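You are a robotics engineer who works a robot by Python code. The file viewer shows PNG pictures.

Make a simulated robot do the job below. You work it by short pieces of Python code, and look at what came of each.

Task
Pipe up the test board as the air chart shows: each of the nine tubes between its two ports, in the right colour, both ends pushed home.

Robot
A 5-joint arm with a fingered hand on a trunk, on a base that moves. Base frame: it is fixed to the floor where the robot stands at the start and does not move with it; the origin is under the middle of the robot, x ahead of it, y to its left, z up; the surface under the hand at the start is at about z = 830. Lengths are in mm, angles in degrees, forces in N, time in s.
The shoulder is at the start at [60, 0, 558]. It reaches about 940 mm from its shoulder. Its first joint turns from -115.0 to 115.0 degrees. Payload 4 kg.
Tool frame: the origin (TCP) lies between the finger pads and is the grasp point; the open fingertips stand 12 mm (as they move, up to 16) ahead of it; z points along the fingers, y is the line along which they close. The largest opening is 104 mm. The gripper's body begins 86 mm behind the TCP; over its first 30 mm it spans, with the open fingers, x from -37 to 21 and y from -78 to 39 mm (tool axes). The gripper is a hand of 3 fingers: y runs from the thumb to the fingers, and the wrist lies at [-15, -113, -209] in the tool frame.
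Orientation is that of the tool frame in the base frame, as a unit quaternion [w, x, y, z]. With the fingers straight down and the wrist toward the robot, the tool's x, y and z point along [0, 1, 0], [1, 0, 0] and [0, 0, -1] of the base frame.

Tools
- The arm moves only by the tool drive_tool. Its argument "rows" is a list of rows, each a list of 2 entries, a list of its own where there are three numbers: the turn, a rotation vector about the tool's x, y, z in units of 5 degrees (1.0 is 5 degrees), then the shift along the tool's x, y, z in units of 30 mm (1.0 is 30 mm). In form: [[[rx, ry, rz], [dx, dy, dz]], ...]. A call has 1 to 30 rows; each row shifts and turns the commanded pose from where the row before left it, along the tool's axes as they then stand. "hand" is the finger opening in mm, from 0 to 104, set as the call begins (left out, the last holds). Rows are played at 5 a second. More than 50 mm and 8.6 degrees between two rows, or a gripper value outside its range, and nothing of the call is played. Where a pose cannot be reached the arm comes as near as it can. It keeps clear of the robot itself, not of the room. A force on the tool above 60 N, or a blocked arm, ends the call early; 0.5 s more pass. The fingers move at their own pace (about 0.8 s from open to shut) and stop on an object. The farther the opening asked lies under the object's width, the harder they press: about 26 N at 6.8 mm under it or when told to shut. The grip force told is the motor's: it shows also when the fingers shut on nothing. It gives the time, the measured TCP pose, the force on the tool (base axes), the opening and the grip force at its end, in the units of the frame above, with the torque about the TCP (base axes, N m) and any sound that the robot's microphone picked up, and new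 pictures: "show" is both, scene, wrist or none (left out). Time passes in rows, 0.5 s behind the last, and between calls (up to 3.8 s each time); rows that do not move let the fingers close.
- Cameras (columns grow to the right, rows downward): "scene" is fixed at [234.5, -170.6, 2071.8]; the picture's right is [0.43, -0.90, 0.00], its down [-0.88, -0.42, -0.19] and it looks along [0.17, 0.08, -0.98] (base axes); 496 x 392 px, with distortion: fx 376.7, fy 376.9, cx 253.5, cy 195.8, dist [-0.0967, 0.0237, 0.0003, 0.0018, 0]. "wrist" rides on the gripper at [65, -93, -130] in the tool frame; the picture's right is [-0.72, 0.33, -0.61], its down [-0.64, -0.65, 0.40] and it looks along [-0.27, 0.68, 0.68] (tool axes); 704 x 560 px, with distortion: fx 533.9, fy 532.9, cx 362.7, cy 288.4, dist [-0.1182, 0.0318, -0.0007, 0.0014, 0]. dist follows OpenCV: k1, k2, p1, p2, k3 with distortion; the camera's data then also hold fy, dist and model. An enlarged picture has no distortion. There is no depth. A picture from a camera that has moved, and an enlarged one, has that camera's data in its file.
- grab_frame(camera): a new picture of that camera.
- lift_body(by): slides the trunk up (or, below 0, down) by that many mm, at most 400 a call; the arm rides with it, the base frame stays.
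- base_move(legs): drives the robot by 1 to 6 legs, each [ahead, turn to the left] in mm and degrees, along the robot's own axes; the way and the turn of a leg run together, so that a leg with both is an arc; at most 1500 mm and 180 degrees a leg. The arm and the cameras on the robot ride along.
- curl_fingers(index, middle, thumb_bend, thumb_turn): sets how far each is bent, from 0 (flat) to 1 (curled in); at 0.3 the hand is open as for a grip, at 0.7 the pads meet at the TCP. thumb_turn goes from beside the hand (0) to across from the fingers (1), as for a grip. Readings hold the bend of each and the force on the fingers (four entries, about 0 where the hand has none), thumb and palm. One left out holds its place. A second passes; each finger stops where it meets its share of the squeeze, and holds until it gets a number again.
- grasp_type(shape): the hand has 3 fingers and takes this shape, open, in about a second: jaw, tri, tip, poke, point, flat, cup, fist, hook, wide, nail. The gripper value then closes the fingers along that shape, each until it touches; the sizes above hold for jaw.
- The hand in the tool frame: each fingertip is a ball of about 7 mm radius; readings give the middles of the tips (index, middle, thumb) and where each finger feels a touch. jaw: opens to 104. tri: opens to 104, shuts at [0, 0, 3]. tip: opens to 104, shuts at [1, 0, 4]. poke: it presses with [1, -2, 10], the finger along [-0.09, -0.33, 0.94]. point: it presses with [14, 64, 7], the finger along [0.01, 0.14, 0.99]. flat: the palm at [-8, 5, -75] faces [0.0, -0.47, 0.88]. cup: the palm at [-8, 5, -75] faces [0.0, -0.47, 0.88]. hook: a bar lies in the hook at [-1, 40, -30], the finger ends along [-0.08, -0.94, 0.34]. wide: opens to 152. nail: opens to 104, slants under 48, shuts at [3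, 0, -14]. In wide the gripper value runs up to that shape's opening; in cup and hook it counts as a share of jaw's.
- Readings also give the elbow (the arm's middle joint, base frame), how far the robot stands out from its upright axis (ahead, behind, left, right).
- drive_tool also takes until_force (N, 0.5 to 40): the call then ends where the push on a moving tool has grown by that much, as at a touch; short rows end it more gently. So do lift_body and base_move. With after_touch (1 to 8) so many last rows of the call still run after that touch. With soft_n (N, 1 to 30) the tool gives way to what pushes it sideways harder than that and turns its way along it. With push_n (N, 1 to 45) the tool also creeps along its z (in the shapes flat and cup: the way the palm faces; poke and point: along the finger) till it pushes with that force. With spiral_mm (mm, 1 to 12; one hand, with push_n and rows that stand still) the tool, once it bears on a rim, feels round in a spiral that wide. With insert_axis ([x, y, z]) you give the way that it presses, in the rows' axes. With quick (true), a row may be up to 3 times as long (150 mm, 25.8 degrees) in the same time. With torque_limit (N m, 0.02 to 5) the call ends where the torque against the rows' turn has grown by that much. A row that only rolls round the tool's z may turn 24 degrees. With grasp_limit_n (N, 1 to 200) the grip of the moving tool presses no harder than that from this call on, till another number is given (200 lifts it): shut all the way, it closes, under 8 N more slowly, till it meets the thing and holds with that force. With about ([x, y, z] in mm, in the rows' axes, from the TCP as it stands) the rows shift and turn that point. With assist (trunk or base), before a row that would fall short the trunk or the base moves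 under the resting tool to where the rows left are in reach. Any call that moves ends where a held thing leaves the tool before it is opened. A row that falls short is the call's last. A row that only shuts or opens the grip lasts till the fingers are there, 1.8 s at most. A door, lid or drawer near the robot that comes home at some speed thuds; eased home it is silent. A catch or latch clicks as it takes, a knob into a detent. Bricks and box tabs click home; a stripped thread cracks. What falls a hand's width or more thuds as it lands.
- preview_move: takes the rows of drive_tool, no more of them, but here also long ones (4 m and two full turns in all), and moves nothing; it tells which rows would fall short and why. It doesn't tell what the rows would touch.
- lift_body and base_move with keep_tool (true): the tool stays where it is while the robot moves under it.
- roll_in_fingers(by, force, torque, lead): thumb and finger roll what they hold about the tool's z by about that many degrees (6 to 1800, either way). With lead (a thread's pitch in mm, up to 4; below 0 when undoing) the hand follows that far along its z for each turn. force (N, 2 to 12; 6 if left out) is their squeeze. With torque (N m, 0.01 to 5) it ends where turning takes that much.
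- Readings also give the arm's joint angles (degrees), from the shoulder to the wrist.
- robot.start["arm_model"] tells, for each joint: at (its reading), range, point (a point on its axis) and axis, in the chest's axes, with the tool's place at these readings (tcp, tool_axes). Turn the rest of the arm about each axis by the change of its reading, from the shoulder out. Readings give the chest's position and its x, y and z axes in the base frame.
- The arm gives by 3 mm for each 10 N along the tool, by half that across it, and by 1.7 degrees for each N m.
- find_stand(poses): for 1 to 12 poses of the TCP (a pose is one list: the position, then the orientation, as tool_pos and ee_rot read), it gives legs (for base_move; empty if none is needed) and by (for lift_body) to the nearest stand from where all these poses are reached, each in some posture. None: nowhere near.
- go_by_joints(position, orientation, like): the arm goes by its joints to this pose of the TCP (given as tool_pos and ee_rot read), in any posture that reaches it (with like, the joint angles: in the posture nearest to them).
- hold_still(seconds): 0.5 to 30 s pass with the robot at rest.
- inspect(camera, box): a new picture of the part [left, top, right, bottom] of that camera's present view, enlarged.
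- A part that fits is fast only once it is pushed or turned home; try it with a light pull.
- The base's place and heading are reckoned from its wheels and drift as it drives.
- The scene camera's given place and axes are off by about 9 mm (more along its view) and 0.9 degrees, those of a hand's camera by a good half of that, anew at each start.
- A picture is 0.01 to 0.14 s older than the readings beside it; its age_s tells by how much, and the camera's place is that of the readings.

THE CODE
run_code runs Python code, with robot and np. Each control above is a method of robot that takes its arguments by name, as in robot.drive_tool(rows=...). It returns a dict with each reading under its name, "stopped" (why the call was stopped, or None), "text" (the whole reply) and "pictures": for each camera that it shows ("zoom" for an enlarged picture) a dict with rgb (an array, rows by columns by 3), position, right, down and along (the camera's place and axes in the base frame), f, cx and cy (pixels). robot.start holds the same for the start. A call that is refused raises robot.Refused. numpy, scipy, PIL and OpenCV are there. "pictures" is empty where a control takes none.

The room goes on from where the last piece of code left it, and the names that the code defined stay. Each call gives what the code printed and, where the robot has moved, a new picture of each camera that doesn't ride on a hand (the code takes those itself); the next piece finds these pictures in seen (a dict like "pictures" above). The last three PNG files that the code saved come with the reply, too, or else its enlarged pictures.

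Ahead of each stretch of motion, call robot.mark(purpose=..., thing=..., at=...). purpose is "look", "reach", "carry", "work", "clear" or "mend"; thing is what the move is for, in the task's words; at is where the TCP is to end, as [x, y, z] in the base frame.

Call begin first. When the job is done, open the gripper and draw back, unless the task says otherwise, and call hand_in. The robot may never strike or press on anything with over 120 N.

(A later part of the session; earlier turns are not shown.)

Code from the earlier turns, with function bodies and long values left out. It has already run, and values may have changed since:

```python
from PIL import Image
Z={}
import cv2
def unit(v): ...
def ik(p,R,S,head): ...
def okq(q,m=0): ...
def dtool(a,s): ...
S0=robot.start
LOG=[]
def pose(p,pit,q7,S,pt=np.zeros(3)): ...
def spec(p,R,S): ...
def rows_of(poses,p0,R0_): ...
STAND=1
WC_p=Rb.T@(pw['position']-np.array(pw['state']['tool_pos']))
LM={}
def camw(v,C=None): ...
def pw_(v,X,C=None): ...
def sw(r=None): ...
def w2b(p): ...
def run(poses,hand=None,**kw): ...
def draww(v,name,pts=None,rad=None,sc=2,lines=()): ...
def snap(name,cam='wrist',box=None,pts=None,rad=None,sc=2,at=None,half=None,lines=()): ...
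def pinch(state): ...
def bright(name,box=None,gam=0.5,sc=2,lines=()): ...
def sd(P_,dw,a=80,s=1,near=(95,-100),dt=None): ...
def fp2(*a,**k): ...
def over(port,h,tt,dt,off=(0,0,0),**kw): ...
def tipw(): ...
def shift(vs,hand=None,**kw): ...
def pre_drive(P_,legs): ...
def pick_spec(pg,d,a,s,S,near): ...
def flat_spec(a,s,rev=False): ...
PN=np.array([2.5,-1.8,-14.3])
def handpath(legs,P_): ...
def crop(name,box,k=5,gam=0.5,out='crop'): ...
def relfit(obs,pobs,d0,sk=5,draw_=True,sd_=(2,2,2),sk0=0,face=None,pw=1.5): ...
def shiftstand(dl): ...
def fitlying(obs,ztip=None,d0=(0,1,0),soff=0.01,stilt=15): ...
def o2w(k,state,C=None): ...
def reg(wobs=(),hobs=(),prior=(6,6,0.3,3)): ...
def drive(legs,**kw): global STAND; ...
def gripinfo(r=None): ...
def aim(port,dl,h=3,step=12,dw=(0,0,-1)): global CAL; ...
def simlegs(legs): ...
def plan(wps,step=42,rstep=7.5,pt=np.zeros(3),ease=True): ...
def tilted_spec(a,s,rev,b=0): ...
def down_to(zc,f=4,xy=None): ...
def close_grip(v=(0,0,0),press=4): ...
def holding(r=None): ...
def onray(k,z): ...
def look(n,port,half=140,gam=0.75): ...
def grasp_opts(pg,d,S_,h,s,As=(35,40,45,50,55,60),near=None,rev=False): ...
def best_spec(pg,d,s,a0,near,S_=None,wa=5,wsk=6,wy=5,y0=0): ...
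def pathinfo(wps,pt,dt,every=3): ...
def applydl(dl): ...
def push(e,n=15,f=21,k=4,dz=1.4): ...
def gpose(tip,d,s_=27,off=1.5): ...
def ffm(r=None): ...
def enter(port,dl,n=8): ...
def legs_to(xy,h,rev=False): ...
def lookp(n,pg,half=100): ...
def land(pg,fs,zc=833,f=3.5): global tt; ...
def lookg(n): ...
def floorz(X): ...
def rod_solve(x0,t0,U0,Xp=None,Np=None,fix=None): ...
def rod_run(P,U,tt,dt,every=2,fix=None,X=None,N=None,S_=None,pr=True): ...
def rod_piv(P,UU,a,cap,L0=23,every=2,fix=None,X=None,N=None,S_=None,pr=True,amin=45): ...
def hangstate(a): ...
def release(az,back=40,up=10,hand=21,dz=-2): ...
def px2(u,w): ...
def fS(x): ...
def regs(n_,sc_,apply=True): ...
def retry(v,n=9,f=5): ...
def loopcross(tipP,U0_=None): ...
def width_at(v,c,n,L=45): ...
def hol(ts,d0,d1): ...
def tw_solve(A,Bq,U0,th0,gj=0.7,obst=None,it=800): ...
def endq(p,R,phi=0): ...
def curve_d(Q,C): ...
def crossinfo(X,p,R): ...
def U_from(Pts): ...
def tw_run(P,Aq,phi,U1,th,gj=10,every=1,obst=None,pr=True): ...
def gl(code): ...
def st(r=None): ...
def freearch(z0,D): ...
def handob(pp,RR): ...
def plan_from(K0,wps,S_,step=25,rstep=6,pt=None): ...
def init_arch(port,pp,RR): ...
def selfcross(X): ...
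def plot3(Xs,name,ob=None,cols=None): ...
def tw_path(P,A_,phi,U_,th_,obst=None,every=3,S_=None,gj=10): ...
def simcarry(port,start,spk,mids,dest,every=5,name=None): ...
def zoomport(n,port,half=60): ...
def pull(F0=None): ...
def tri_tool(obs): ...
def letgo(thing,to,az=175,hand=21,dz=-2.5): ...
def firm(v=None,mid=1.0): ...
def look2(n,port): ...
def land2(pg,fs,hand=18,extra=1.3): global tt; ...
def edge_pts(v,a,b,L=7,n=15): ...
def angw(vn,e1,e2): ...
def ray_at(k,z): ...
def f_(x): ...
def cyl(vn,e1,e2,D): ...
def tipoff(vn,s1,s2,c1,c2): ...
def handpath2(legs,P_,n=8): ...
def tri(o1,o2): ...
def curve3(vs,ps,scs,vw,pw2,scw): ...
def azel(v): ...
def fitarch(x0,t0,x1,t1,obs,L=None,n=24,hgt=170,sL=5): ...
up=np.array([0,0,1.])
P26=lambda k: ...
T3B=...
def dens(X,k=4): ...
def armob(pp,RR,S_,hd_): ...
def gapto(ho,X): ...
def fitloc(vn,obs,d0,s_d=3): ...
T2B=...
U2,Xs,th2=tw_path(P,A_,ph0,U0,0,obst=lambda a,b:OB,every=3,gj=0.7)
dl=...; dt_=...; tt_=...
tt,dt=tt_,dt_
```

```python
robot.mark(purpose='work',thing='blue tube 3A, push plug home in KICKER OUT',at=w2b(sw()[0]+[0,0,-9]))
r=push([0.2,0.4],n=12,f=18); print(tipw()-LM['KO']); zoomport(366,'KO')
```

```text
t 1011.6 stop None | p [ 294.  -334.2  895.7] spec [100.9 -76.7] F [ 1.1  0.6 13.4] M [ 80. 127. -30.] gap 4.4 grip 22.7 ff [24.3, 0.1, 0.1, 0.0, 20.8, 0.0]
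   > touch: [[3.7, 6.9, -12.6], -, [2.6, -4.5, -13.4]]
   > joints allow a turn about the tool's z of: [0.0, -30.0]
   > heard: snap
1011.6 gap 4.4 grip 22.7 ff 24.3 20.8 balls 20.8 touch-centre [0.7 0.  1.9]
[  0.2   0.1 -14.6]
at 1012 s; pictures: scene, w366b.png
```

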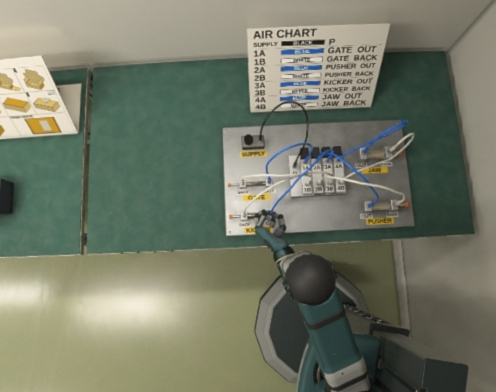

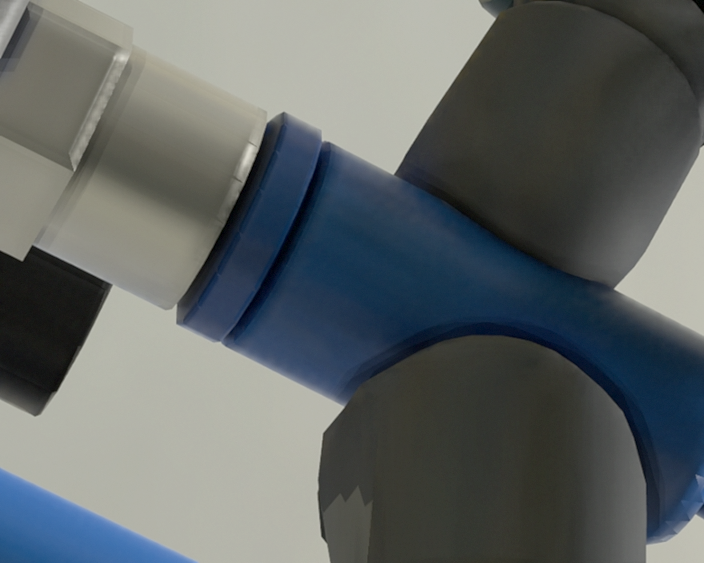

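```python
robot.mark(purpose='work',thing='blue tube 3A, light pull at KICKER OUT',at=w2b(sw()[0]+[0,0,9]))
r=pull(F0=11); gripinfo(); zoomport(367,'KO')
```

```text
t 1012.7 stop None | p [ 295.  -335.1  898.6] spec [101.1 -77. ] F [ -1.6   1.3 -11. ] M [-103. -149.  -10.] gap 4.4 grip 22.7 ff [24.4, 0.1, 0.1, 0.0, 21.0, 0.0]
   > mean force: [-1.01, 1.05, -10.63]
   > touch: [[4.5, 7.3, -12.0], -, [5.4, -4.8, -11.3]]
   > joints allow a turn about the tool's z of: [0.0, -30.0]
1012.7 gap 4.4 grip 22.7 ff 24.4 21.0 balls 21.1 touch-centre [1.8 0.3 3.5]
at 1013 s; pictures: scene, w367b.png
```

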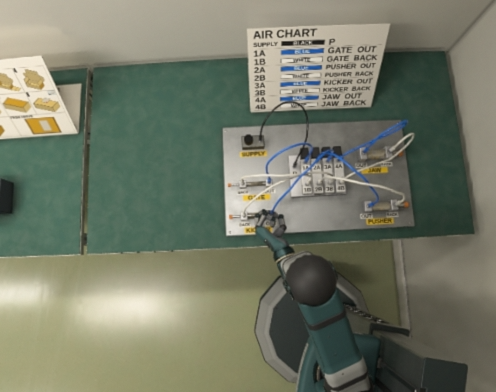

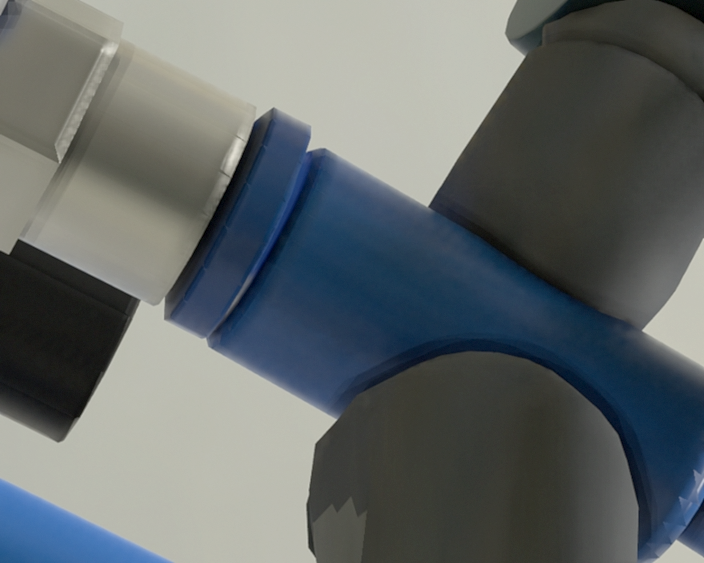

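```python
p,R,S,hd=sw(); pit,q7=spec(p,R,S); hb=-unit(np.r_[R[:2,2],0]); t0_=tipw(); print(pit,q7,hb,np.round(ik(p,R,S,hd)[0]))
T3Af=Xs[-1]
for v,pt_,q_ in [(hb*8+[0,0,-3],pit,q7),(hb*18+[0,0,0],pit+3,q7),(hb*28+[0,0,8],pit+10,q7+2),(hb*40+[0,0,25],pit+20,q7+4),(hb*50+[0,0,50],pit+30,q7+6),(hb*60+[0,0,80],pit+38,q7+10)]:
    a,b=pose(t0_+v,pt_,q_,S,tt); ho=armob(a,b,S,hd); print(np.round(a+b@PN),np.round(ik(a,b,S,hd)[0]),gapto(ho,np.vstack([T3Af,LM['KO']])),gapto(ho,T3B))
snap('w368',box=[60,430,300,560],sc=None); bright('w368',sc=1,gam=0.7)
```

```text
101.12038172136708 -76.97322361323478 [-1.   0.3 -0. ] [ 56.  49. 140. -88. -77.]
[ 273. -330.  897.] [ 56.  50. 141. -90. -77.] (1, 0) (40, 3)
[ 265. -326.  900.] [ 55.  47. 143. -86. -77.] (8, 0) (43, 3)
[ 259. -323.  908.] [ 54.  39. 145. -73. -75.] (16, 9) (42, 2)
[ 253. -318.  924.] [ 53.  29. 145. -52. -73.] (22, 9) (42, 2)
[ 248. -314.  947.] [ 53.  19. 142. -30. -71.] (27, 9) (43, 2)
[ 242. -311.  975.] [ 53.  13. 138. -11. -67.] (35, 9) (47, 8)
at 1013 s; pictures: w368b.png
```

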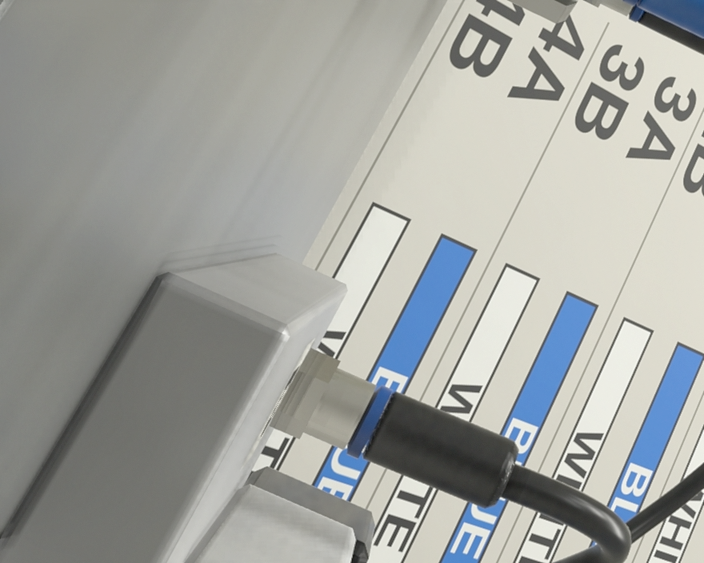

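```python
snap('w369',sc=None); bright('w369',sc=2,gam=0.7)
snap('s369','scene',at=np.array([530,-400,930.]),half=50)
snap('s370','scene',at=np.array([465,-425,915.]),half=16)
```

```text
at 1013 s; pictures: w369b.png, s369.png, s370.png
```

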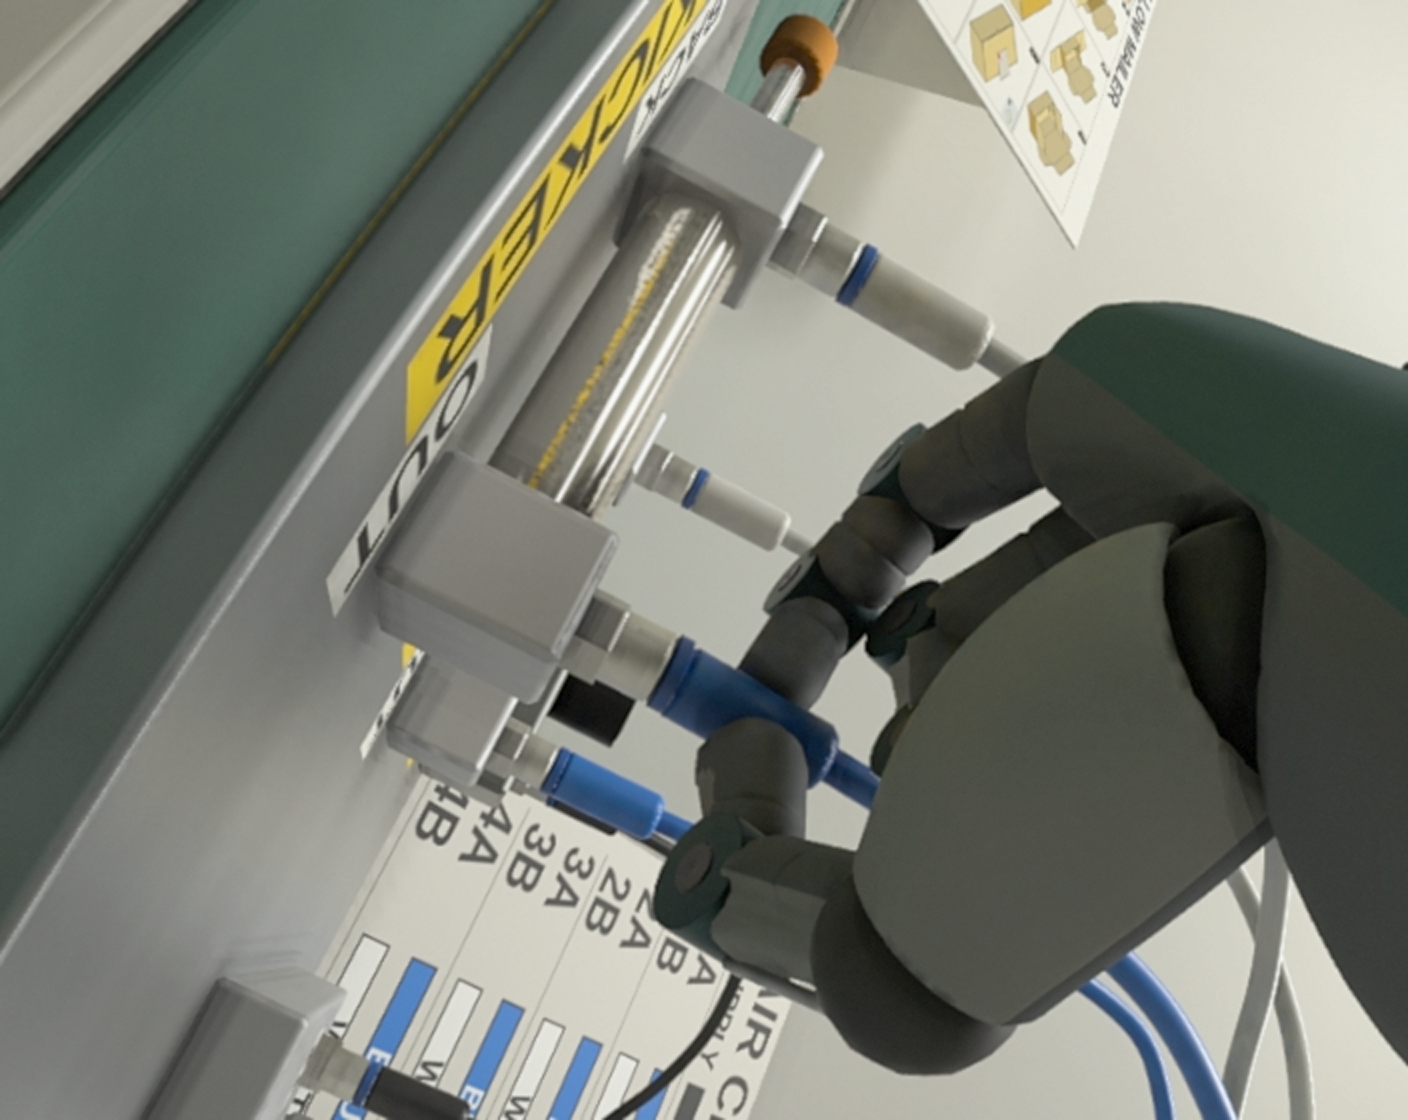

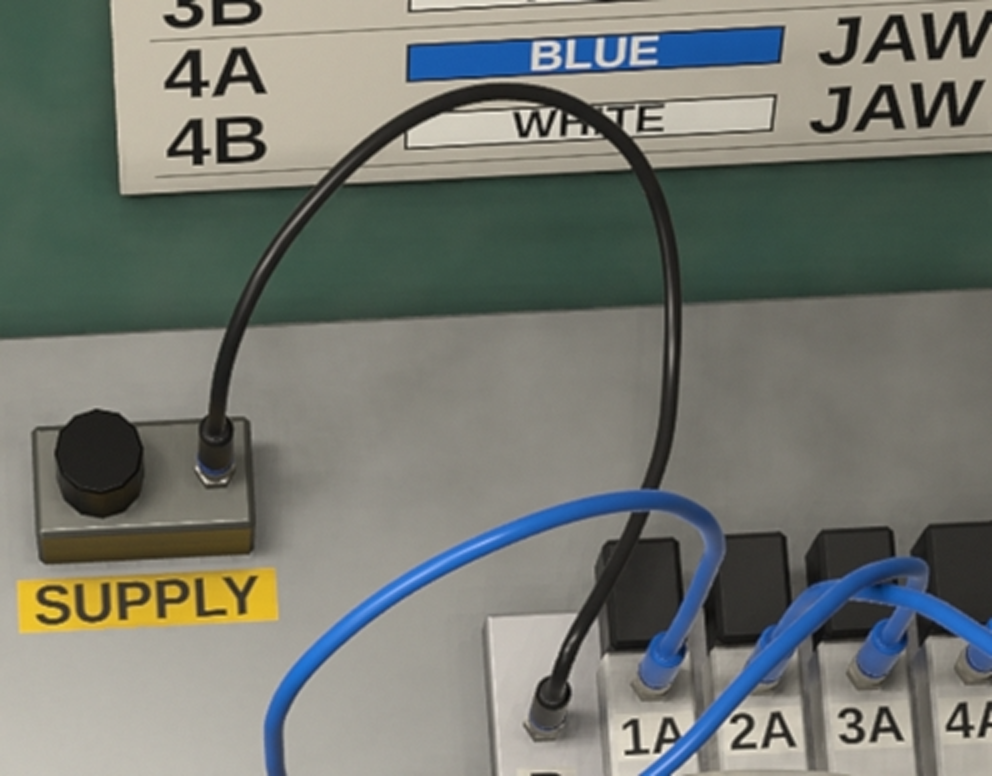

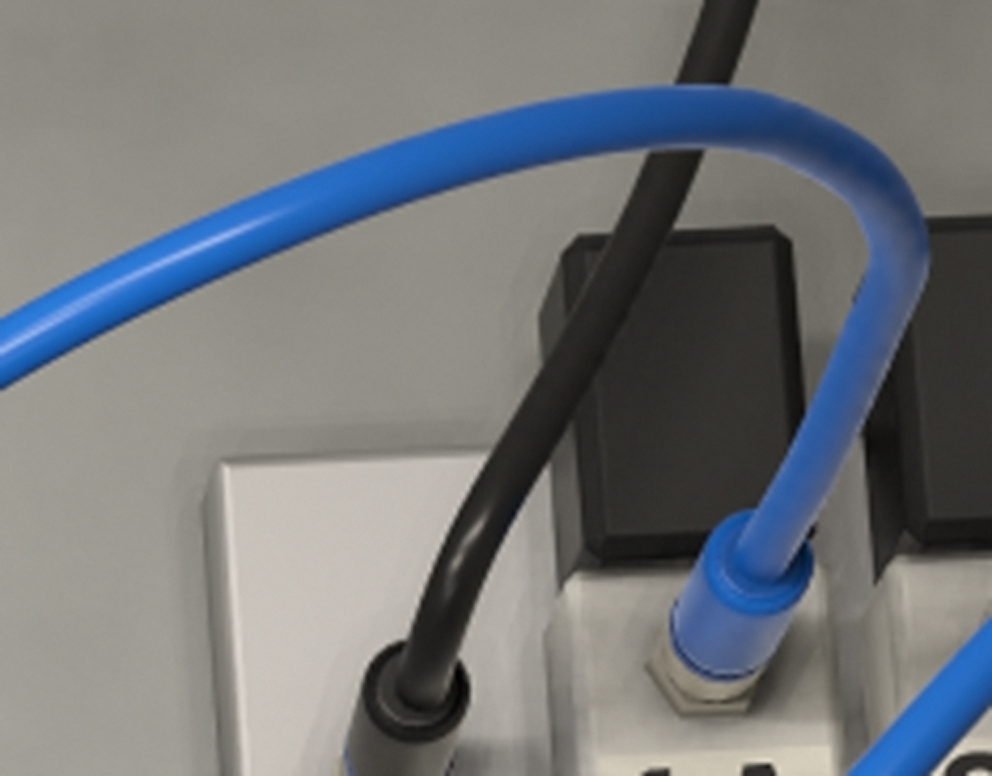

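```python
snap('w371',box=[130,500,370,560],sc=None); bright('w371',sc=2,gam=0.7); print(Z['w371']['rgb'].shape)
obsK=[('s369',[(567,655),(600,592),(640,520),(665,440),(672,330),(664,220),(635,155),(580,108),(505,90),(430,112),(350,165),(280,245),(235,335),(218,405)],2),
      ('w360',[(400,1068),(432,1083),(452,1108),(520,1105),(600,1050),(650,995),(672,940),(650,838),(600,800),(560,780)],2),
      ('w368',[(540,488),(585,508),(615,535)],1)]
TBK=fitarch(P26('P'),up,P26('S'),-up,obsK,L=470,n=36,hgt=100,sL=30)
print(TBK.round().astype(int).tolist())
D=np.diff(TBK,axis=0); l=np.linalg.norm(D,axis=1); t_=np.vstack([up,D/l[:,None],-up]); print(np.round(l.mean()/np.arccos(np.clip((t_[1:]*t_[:-1]).sum(1),-1,1))))
draww(Z['w360'],'w360f',sc=2,lines=[TBK])
```

```text
(563, 704, 3)
cost 38.7 len 429 top [ 593. -364.  994.]
[[436, -416, 900], [439, -416, 912], [444, -418, 922], [450, -422, 932], [458, -427, 939], [467, -433, 945], [476, -439, 948], [487, -444, 951], [498, -448, 952], [510, -451, 952], [521, -453, 952], [533, -455, 951], [545, -456, 951], [557, -457, 951], [569, -456, 951], [581, -454, 953], [591, -450, 955], [601, -444, 959], [607, -435, 963], [612, -425, 969], [613, -415, 975], [612, -405, 981], [609, -395, 986], [604, -384, 990], [599, -374, 993], [593, -364, 994], [586, -354, 994], [578, -345, 992], [571, -337, 988], [563, -329, 983], [556, -323, 976], [549, -318, 967], [542, -314, 958], [537, -311, 948], [533, -310, 937], [529, -309, 925], [528, -309, 914]]
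[ 53.  50.  48.  57.  65.  73.  76.  85.  99. 128. 204. 364. 231. 114.  75.  57.  46.  43.  44.  50.  59.  70.  78.  85.  84.  79.  77.  76.  75.  75.  76.
  78.  81.  89.  94.  89.  79.]
at 1013 s; pictures: w371b.png, w360f.png
```

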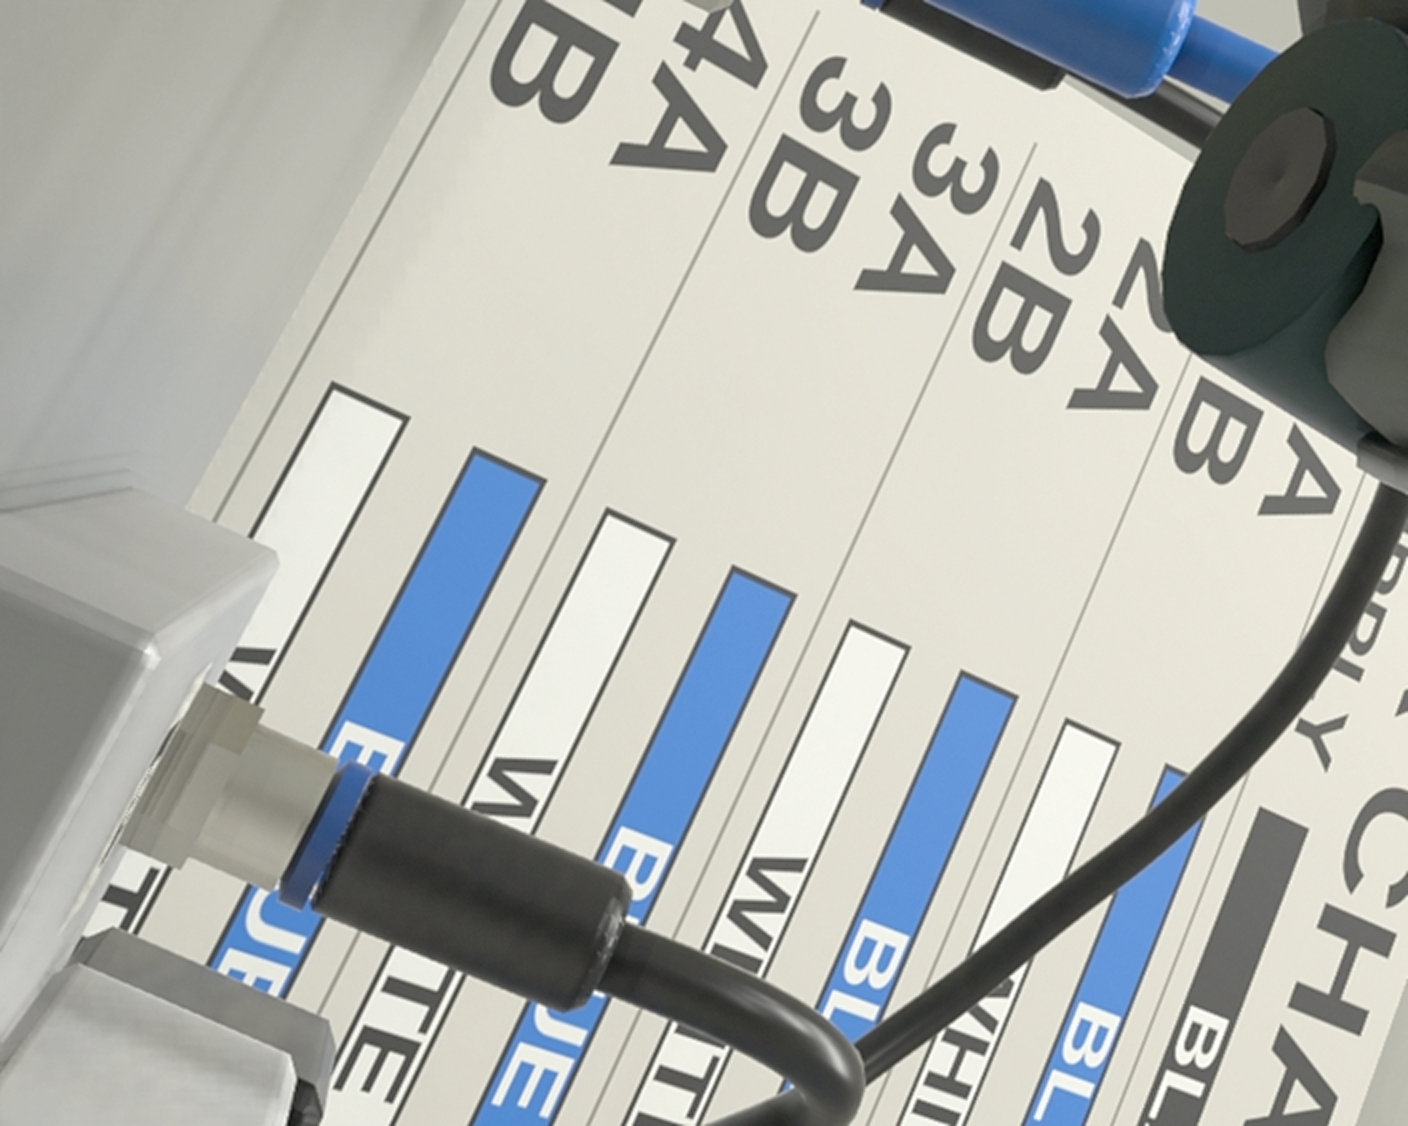

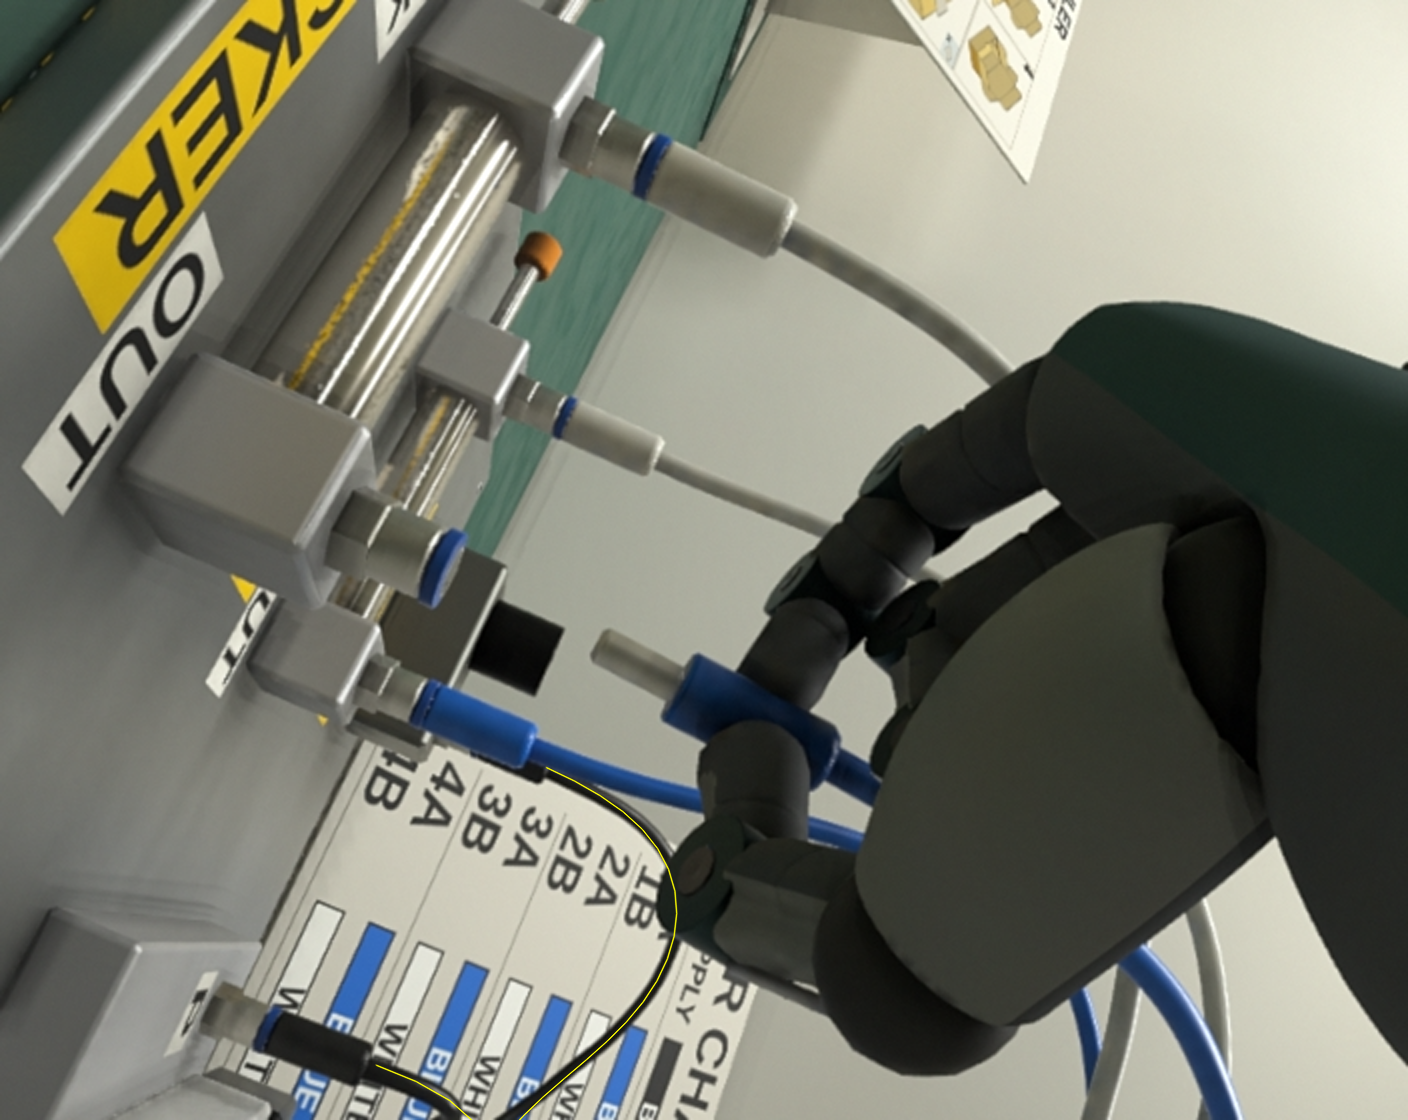

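```python
r=shift([[0,0,-3],[0,0,-6]]); zoomport(372,'KO')
p,R,S,hd=sw(); pit,q7=spec(p,R,S); hb=-unit(np.r_[R[:2,2],0]); t0_=tipw()
Pq=[pose(t0_+v,pt_,q_,S,tt) for v,pt_,q_ in [(np.array([0,0,0.5]),pit,q7),(np.array([0,0,0.5]),pit,q7),(hb*1+[0,0,0.5],pit,q7),(hb*8+[0,0,1],pit+1,q7),(hb*17+[0,0,4],pit+5,q7),(hb*27+[0,0,12],pit+12,q7+2),(hb*38+[0,0,28],pit+19.5,q7+4),(hb*48+[0,0,50],pit+27,q7+6),(hb*57+[0,0,78],pit+34.5,q7+8),(hb*66+[0,0,105],pit+42,q7+10),(hb*76+[0,0,130],pit+49,q7+12),(hb*82+[0,0,145],pit+53,q7+13)]]
for a,b in Pq: 
    ho=armob(a,b,S,hd); print(np.round(a+b@PN),np.round(ik(a,b,S,hd)[0]),gapto(ho,np.vstack([T3Af,LM['KO']])),gapto(ho,T3B))
print(robot.preview_move(rows=rows_of(Pq,p,R))['text'])
```

```text
t 1013.4 stop None | p [ 294.3 -336.   897.6] spec [100.8 -77. ] F [0.3 3.6 5.3] M [ 55.  38. -10.] gap 4.9 grip 23.3 ff [26.9, 0.0, 0.0, 0.1, 19.3, 0.0]
   > touch: [[4.0, 7.1, -12.0], -, [3.1, -4.8, -12.7]]
   > joints allow a turn about the tool's z of: [0.0, -20.0]
[ 280. -333.  900.] [ 56.  50. 140. -89. -77.] (-3, 0) (39, 3)
[ 280. -333.  900.] [ 56.  50. 140. -89. -77.] (-3, 0) (39, 3)
[ 279. -333.  900.] [ 56.  50. 140. -89. -77.] (-3, 0) (39, 3)
[ 273. -330.  900.] [ 56.  49. 141. -88. -77.] (0, 0) (41, 3)
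[ 266. -327.  903.] [ 55.  45. 143. -82. -77.] (7, 0) (42, 3)
[ 261. -323.  911.] [ 54.  38. 144. -69. -75.] (14, 0) (42, 2)
[ 254. -319.  926.] [ 54.  29. 144. -53. -73.] (21, 9) (43, 2)
[ 248. -316.  947.] [ 53.  21. 143. -36. -71.] (27, 9) (45, 2)
[ 243. -313.  973.] [ 53.  14. 140. -18. -69.] (34, 9) (49, 2)
[ 238. -309.  998.] [ 52.  10. 135.  -2. -67.] (43, 9) (53, 6)
[ 231. -306. 1020.] [ 51.   7. 130.  13. -65.] (56, 9) (61, 6)
[ 226. -304. 1034.] [ 51.   7. 126.  20. -64.] (65, 9) (68, 6)
every row is in reach
fingertips at the last pose, as now bent (base frame): [[349.0, -152.0, 1026.0], [343.0, -153.0, 1075.0], [354.0, -169.0, 1036.0]]
at 1013 s; pictures: scene, w372b.png
```

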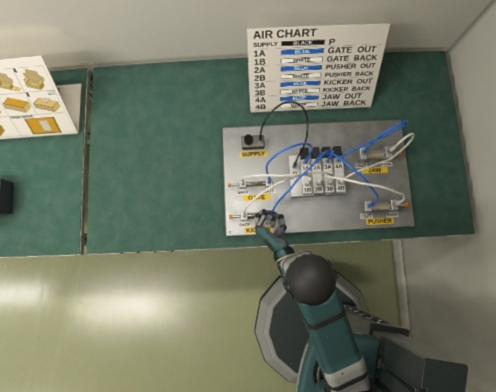

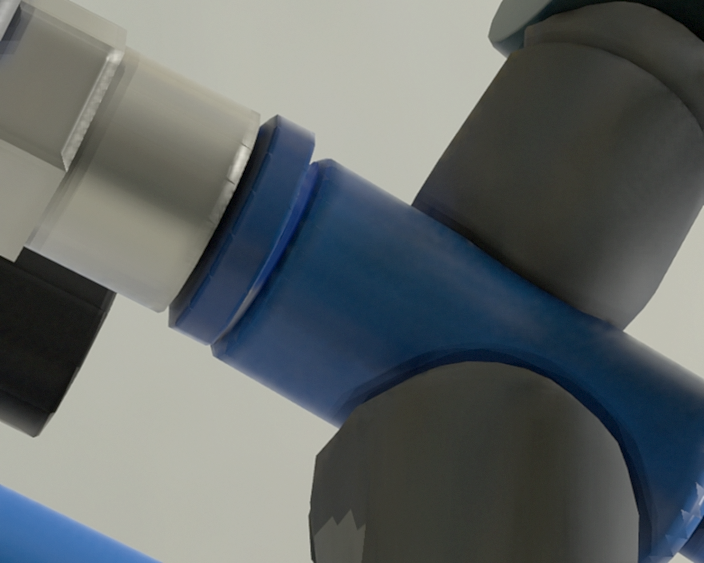

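```python
robot.mark(purpose='work',thing='blue tube 3A, press plug flush in KICKER OUT',at=w2b(sw()[0]+[0,1,-2]))
r=push([0.1,1.4],n=5,f=11,k=2,dz=1.3); zoomport(373,'KO')
```

```text
t 1014.9 stop stopped in row 5: the force on the tool changed by as much as was asked; the commanded pose now lies on the row's line, as far along as the tool got | p [ 294.8 -335.3  895.7] spec [100.5 -76.8] F [-2.9 -0.6  2.5] M [-38.  77.  50.] gap 4.7 grip 24.7 ff [25.0, 0.0, 0.0, 0.0, 23.5, 0.0]
   > touch: [[3.0, 6.5, -12.1], -, [3.8, -4.1, -11.8]]
   > joints allow a turn about the tool's z of: [0.0, 0.0]
   > stopped in row 5: the force on the tool changed by as much as was asked; the commanded pose now lies on the row's line, as far along as the tool got
1014.9 gap 4.7 grip 24.7 ff 25.0 23.5 balls 20.1 touch-centre [ 0.3 -0.2  2.8]
at 1015 s; pictures: scene, w373b.png
```

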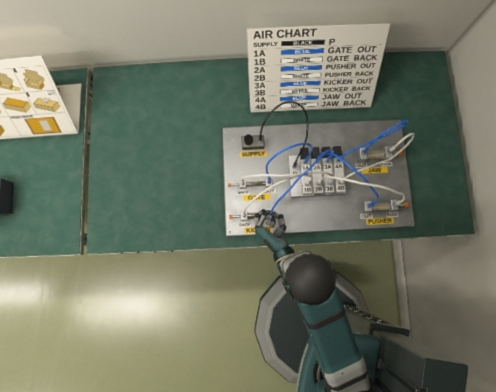

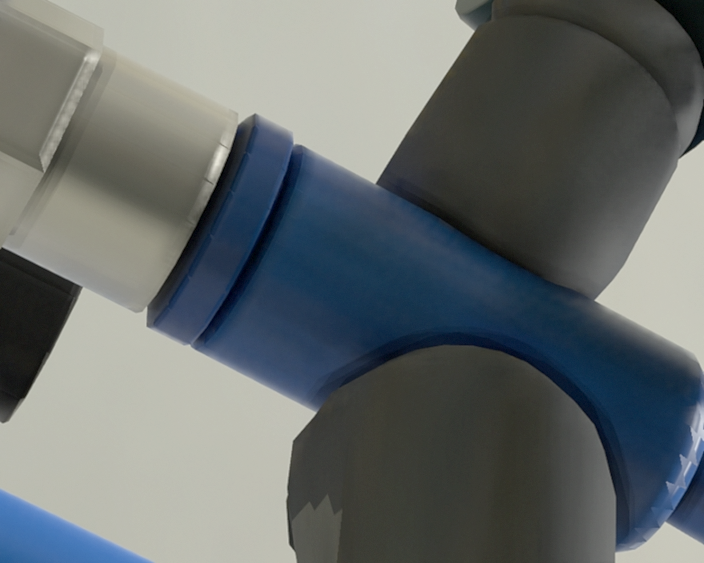

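```python
mask=np.zeros((1120,1408),np.uint8)
cv2.fillPoly(mask,[np.array([(1408,400),(1150,298),(1080,310),(1030,355),(930,410),(880,470),(790,570),(745,660),(780,705),(840,720),(850,870),(795,860),(790,780),(730,758),(675,800),(690,865),(625,930),(640,1000),(750,1050),(850,1070),(930,1098),(1020,1045),(1275,830),(1330,990),(1408,1120)],np.int32)],1)
ports='S P A1 A2 A3 A4 B1 B2 B3 B4 GB GO KB KO JO JB PO PB'.split()
def vis(a,b):
    v=dict(S0['pictures']['wrist']); v.update(cam='wrist',state=LOG[-1],stand=STAND); p,R,S,hd=sw(); out=[]
    for k in ports:
        X=p+R@(b.T@(LM[k]-a)); o,Rc=camw(v)
        if (X-o)@Rc[:,2]<20 or np.linalg.norm(((X-o)@Rc)[:2])/((X-o)@Rc[:,2])>1.0: continue
        q=pw_(v,X)[0]*2
        if 15<q[0]<1393 and 15<q[1]<1105 and not mask[int(q[1]),int(q[0])]: out.append(k)
    return out
p,R,S,hd=sw(); res=[]
for X in (150,190,230):
  for Y in (-300,-400,-480,-560):
    for z in (1000,1060,1130):
      for pit in (120,135,150,165,180):
        for q7 in (-90,-60,-30,0):
            a,b=pose(np.array([X,Y,z]),pit,q7,S,PN); q,_=ik(a,b,S,hd)
            if okq(q,1): res.append((len(vis(a,b)),X,Y,z,pit,q7,np.round(a+b@WC_p),vis(a,b)))
res.sort(key=lambda r:-r[0])
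for r_ in res[:14]: print(r_)
for a,b in Pq[3:]: print(vis(a,b))
```

```text
(15, 190, -480, 1130, 150, -90, array([  61., -487., 1227.]), ['P', 'A1', 'A2', 'A3', 'A4', 'B1', 'B2', 'B3', 'B4', 'GB', 'GO', 'KB', 'KO', 'JO', 'PO'])
(15, 190, -560, 1130, 150, -90, array([  62., -540., 1227.]), ['S', 'P', 'A1', 'A2', 'A4', 'B1', 'B2', 'B3', 'B4', 'GB', 'GO', 'JO', 'JB', 'PO', 'PB'])
(15, 230, -480, 1130, 135, -90, array([  80., -488., 1190.]), ['S', 'P', 'A1', 'A2', 'A3', 'A4', 'B1', 'B2', 'B3', 'B4', 'GB', 'GO', 'KO', 'JO', 'JB'])
(15, 230, -480, 1130, 150, -90, array([ 101., -487., 1227.]), ['P', 'A1', 'A2', 'A3', 'A4', 'B1', 'B2', 'B3', 'B4', 'GB', 'GO', 'KB', 'KO', 'JO', 'PO'])
(15, 230, -560, 1060, 135, -90, array([  81., -538., 1120.]), ['S', 'P', 'A1', 'A2', 'A3', 'A4', 'B1', 'B2', 'B3', 'B4', 'GO', 'JO', 'JB', 'PO', 'PB'])
(15, 230, -560, 1130, 150, -90, array([ 102., -542., 1227.]), ['S', 'P', 'A1', 'A2', 'A3', 'A4', 'B1', 'B2', 'B3', 'B4', 'GO', 'JO', 'JB', 'PO', 'PB'])
(14, 230, -400, 1060, 135, -90, array([  84., -437., 1120.]), ['S', 'P', 'A1', 'A2', 'A3', 'A4', 'B1', 'B2', 'B3', 'B4', 'GB', 'GO', 'KB', 'KO'])
(14, 230, -400, 1130, 135, -60, array([  82., -400., 1196.]), ['S', 'P', 'A1', 'A2', 'A3', 'A4', 'B1', 'B2', 'B3', 'B4', 'GB', 'GO', 'KB', 'KO'])
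(14, 230, -400, 1130, 135, -30, array([  94., -368., 1212.]), ['S', 'P', 'A1', 'A2', 'A3', 'A4', 'B1', 'B2', 'B3', 'B4', 'GB', 'GO', 'KB', 'KO'])
(14, 230, -400, 1130, 150, -90, array([ 104., -432., 1227.]), ['S', 'P', 'A1', 'A2', 'A3', 'A4', 'B1', 'B2', 'B3', 'B4', 'GB', 'GO', 'KB', 'KO'])
(14, 230, -480, 1060, 135, -90, array([  80., -488., 1120.]), ['S', 'P', 'A1', 'A2', 'A3', 'A4', 'B1', 'B2', 'B3', 'B4', 'GB', 'GO', 'KO', 'JO'])
(14, 230, -480, 1130, 135, -60, array([  85., -451., 1196.]), ['S', 'P', 'A1', 'A2', 'A3', 'A4', 'B1', 'B2', 'B3', 'B4', 'GO', 'KO', 'JO', 'PO'])
(14, 230, -480, 1130, 135, -30, array([ 103., -422., 1212.]), ['S', 'P', 'A1', 'A2', 'A3', 'A4', 'B1', 'B2', 'B3', 'B4', 'GB', 'GO', 'JO', 'JB'])
(14, 230, -480, 1130, 150, -60, array([ 107., -451., 1231.]), ['S', 'P', 'A1', 'A2', 'A3', 'A4', 'B1', 'B2', 'B3', 'B4', 'GB', 'GO', 'KO', 'PO'])
['S', 'P', 'GB', 'GO', 'KB', 'KO']
['S', 'GB', 'GO', 'KB', 'KO']
['S', 'GB', 'GO', 'KB', 'KO']
['GB', 'GO', 'KB', 'KO']
['GB', 'GO', 'KB', 'KO']
['GB', 'GO', 'KB', 'KO']
['GB', 'GO', 'KB', 'KO']
['GB', 'GO', 'KB', 'KO']
['GO', 'KB', 'KO']
at 1015 s; pictures: none, as the robot has not moved
```

```python
p,R,S,hd=sw(); pit,q7=spec(p,R,S); hb=-unit(np.r_[R[:2,2],0]); g=p+R@PN
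Pq=[pose(g+v,pt_,q_,S,PN) for v,pt_,q_ in [(np.array([0,0,1.0]),pit,q7),(np.array([0,0,1.5]),pit,q7),(hb*1+[0,0,2],pit,q7),(hb*8+[0,0,2],pit+1,q7),(hb*16+[0,0,5],pit+5,q7)]]
K0=(g+hb*16+[0,0,5],pit+5,q7)
Pq+=plan_from(K0,[(g+hb*27+[0,0,28],pit+20,q7),(np.array([238,-340,985.]),136,-79),(np.array([222,-420,1080.]),144,-83),(np.array([215,-495,1130.]),147,-86)],S,step=36,rstep=7,pt=PN)[1:]
ok=True
for a,b in Pq: 
    ho=armob(a,b,S,hd); q=ik(a,b,S,hd)[0]; ok&=okq(q,0.5); print(np.round(a+b@PN),np.round(q),gapto(ho,np.vstack([T3Af,LM['KO']])),gapto(ho,T3B),gapto(ho,T2B))
print(vis(*Pq[-1])); pv=robot.preview_move(rows=rows_of(Pq,p,R))['text']; print(pv)
if ok and 'every row' in pv:
    robot.mark(purpose='clear',thing='blue tube 3A at KICKER OUT',at=w2b(Pq[-1][0]))
    r=run(Pq,hand=26)
    snap('w374',sc=None); bright('w374',sc=2,gam=0.8); snap('s374','scene',at=np.array([420,-500,950.]),half=120)
```

```text
[ 281. -332.  898.] [ 56.  50. 140. -89. -77.] (-3, 0) (38, 3) (163, 11)
[ 281. -332.  899.] [ 56.  50. 140. -89. -77.] (-3, 0) (38, 3) (163, 11)
[ 280. -332.  899.] [ 56.  50. 140. -89. -77.] (-3, 0) (38, 3) (164, 11)
[ 273. -330.  899.] [ 56.  49. 141. -89. -77.] (0, 0) (40, 3) (169, 11)
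[ 265. -328.  902.] [ 55.  46. 143. -83. -77.] (7, 0) (43, 3) (175, 11)
[ 261. -325.  909.] [ 55.  39. 144. -71. -77.] (13, 0) (43, 2) (179, 11)
[ 256. -324.  921.] [ 54.  31. 145. -57. -77.] (17, 0) (46, 2) (182, 11)
[ 250. -326.  940.] [ 54.  23. 144. -42. -77.] (22, 0) (51, 2) (185, 11)
[ 242. -334.  967.] [ 55.  14. 143. -25. -78.] (28, 0) (61, 8) (185, 9)
[ 236. -344.  994.] [ 56.   8. 142. -13. -79.] (37, 0) (71, 8) (183, 9)
[ 231. -362. 1021.] [ 58.   2. 141.  -3. -80.] (49, 6) (83, 8) (175, 9)
[ 227. -386. 1048.] [ 60.  -3. 140.   5. -82.] (64, 6) (97, 8) (164, 9)
[ 223. -412. 1073.] [ 64.  -7. 138.  12. -83.] (82, 2) (111, 6) (154, 9)
[ 220. -437. 1094.] [ 67. -10. 137.  18. -84.] (99, 2) (125, 6) (146, 9)
[ 217. -465. 1113.] [ 71. -12. 135.  23. -85.] (119, 2) (138, 2) (139, 9)
[ 215. -495. 1130.] [ 76. -13. 133.  28. -86.] (139, 3) (152, 2) (131, 0)
['P', 'A1', 'A2', 'A3', 'A4', 'B1', 'B2', 'B3', 'B4', 'GB', 'GO', 'KO', 'JO', 'JB', 'PO']
every row is in reach
fingertips at the last pose, as now bent (base frame): [[434.0, -326.0, 1123.0], [417.0, -323.0, 1171.0], [435.0, -342.0, 1135.0]]
t 1019.3 stop None | p [ 223.5 -502.  1119.7] spec [147.2 -86.1] F [-0.1  0.4 -0.3] M [10. 18.  0.] gap 25.7 grip 0.0 ff [0.0, 0.0, 0.1, 0.0, 0.0, 0.0]
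   > joints allow a turn about the tool's z of: [0.0, -10.0]
at 1019 s; pictures: scene, w374b.png, s374.png
```

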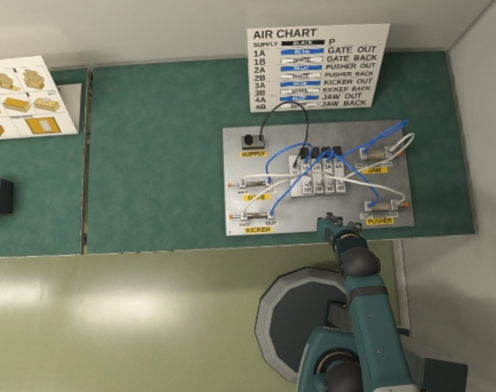

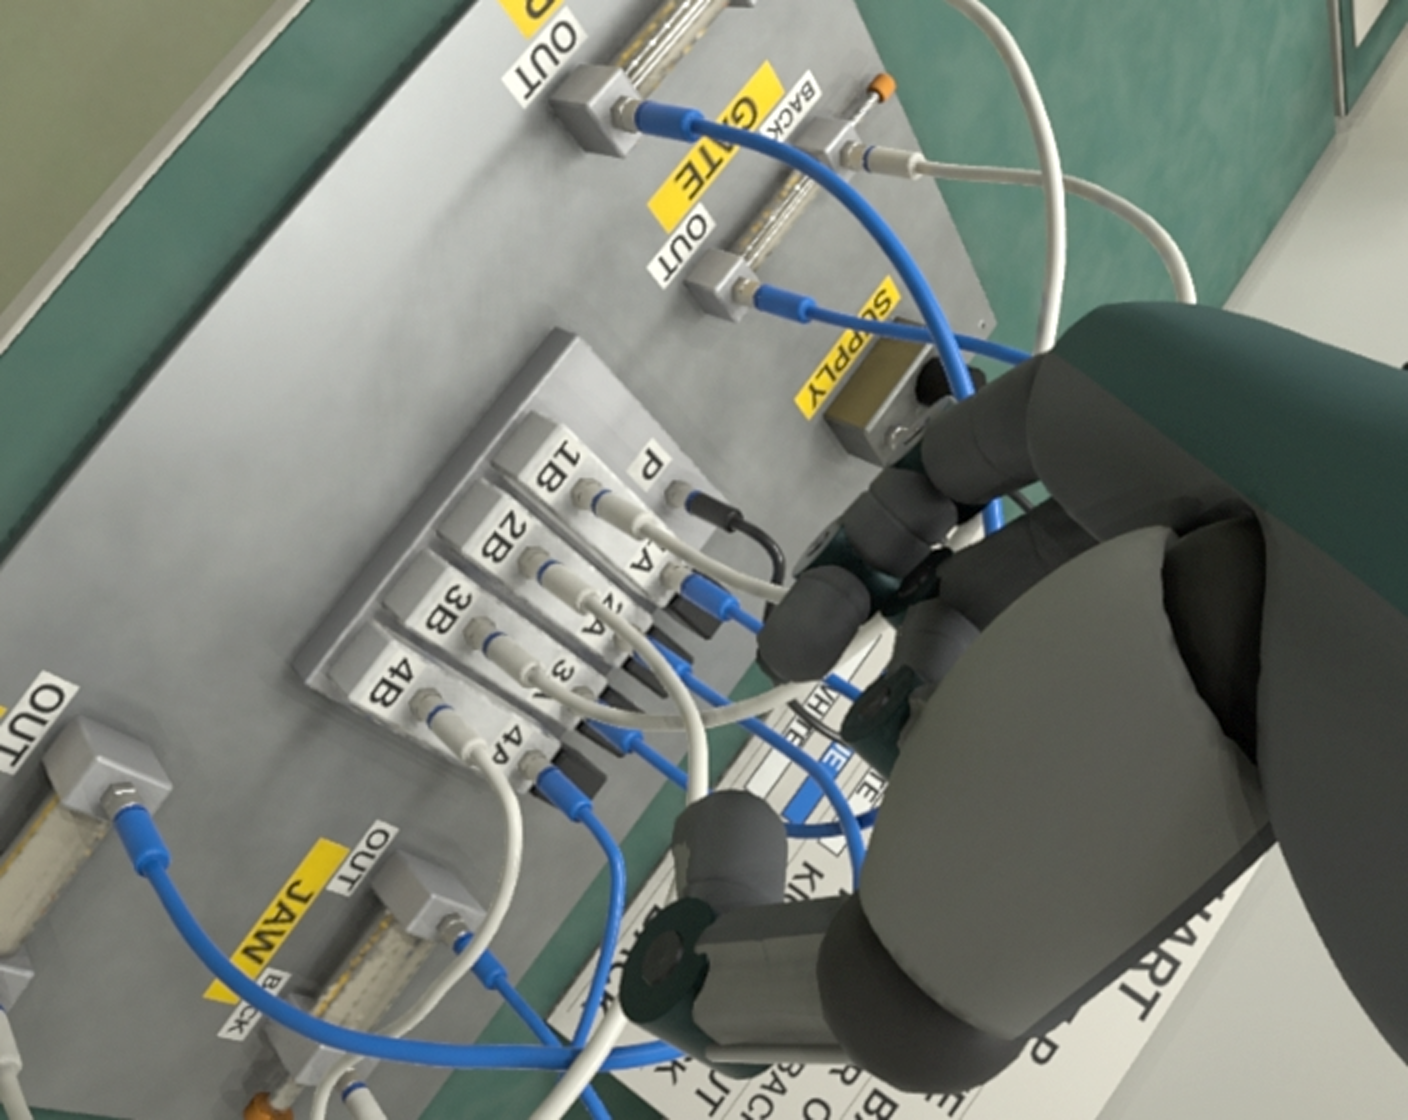

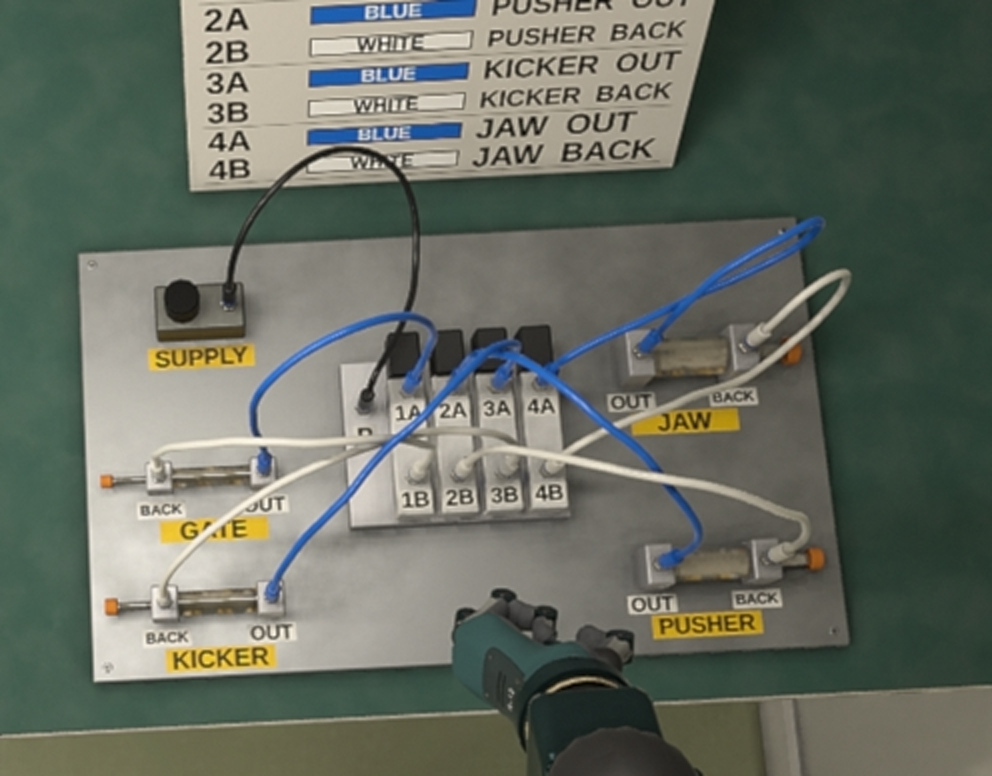

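```python
snap('s375','scene',box=[240,15,400,142],sc=2)
tiles=[]
pxs={'KO':(650,118),'GB':(872,160),'GO':(765,298),'P':(698,503),'B1':(605,505),'B2':(552,573),'B3':(497,645),'B4':(440,718),'A1':(695,585),'A2':(652,648),'A3':(600,722),'A4':(548,780),'PO':(130,822),'JO':(466,945),'JB':(355,1092),'PB':(20,1015)}
for k,(u,w) in pxs.items():
    c=np.array([u,w])/2; c=[np.clip(c[0],30,674),np.clip(c[1],24,536)]
    v=snap('z'+k,box=[c[0]-30,c[1]-24,c[0]+30,c[1]+24],sc=None); im=cv2.resize((255*(np.asarray(v['rgb'])/255.)**0.8).astype(np.uint8),(352,281),interpolation=cv2.INTER_AREA).copy(); cv2.putText(im,k,(6,26),0,0.9,(255,0,0),2); tiles.append(im)
Image.fromarray(np.vstack([np.hstack(tiles[i:i+4]) for i in range(0,16,4)])).save('all.png')
snap('s376','scene',at=np.array([400,-490,930.]),half=42)
```

```text
at 1019 s; pictures: s375.png, all.png, s376.png
```

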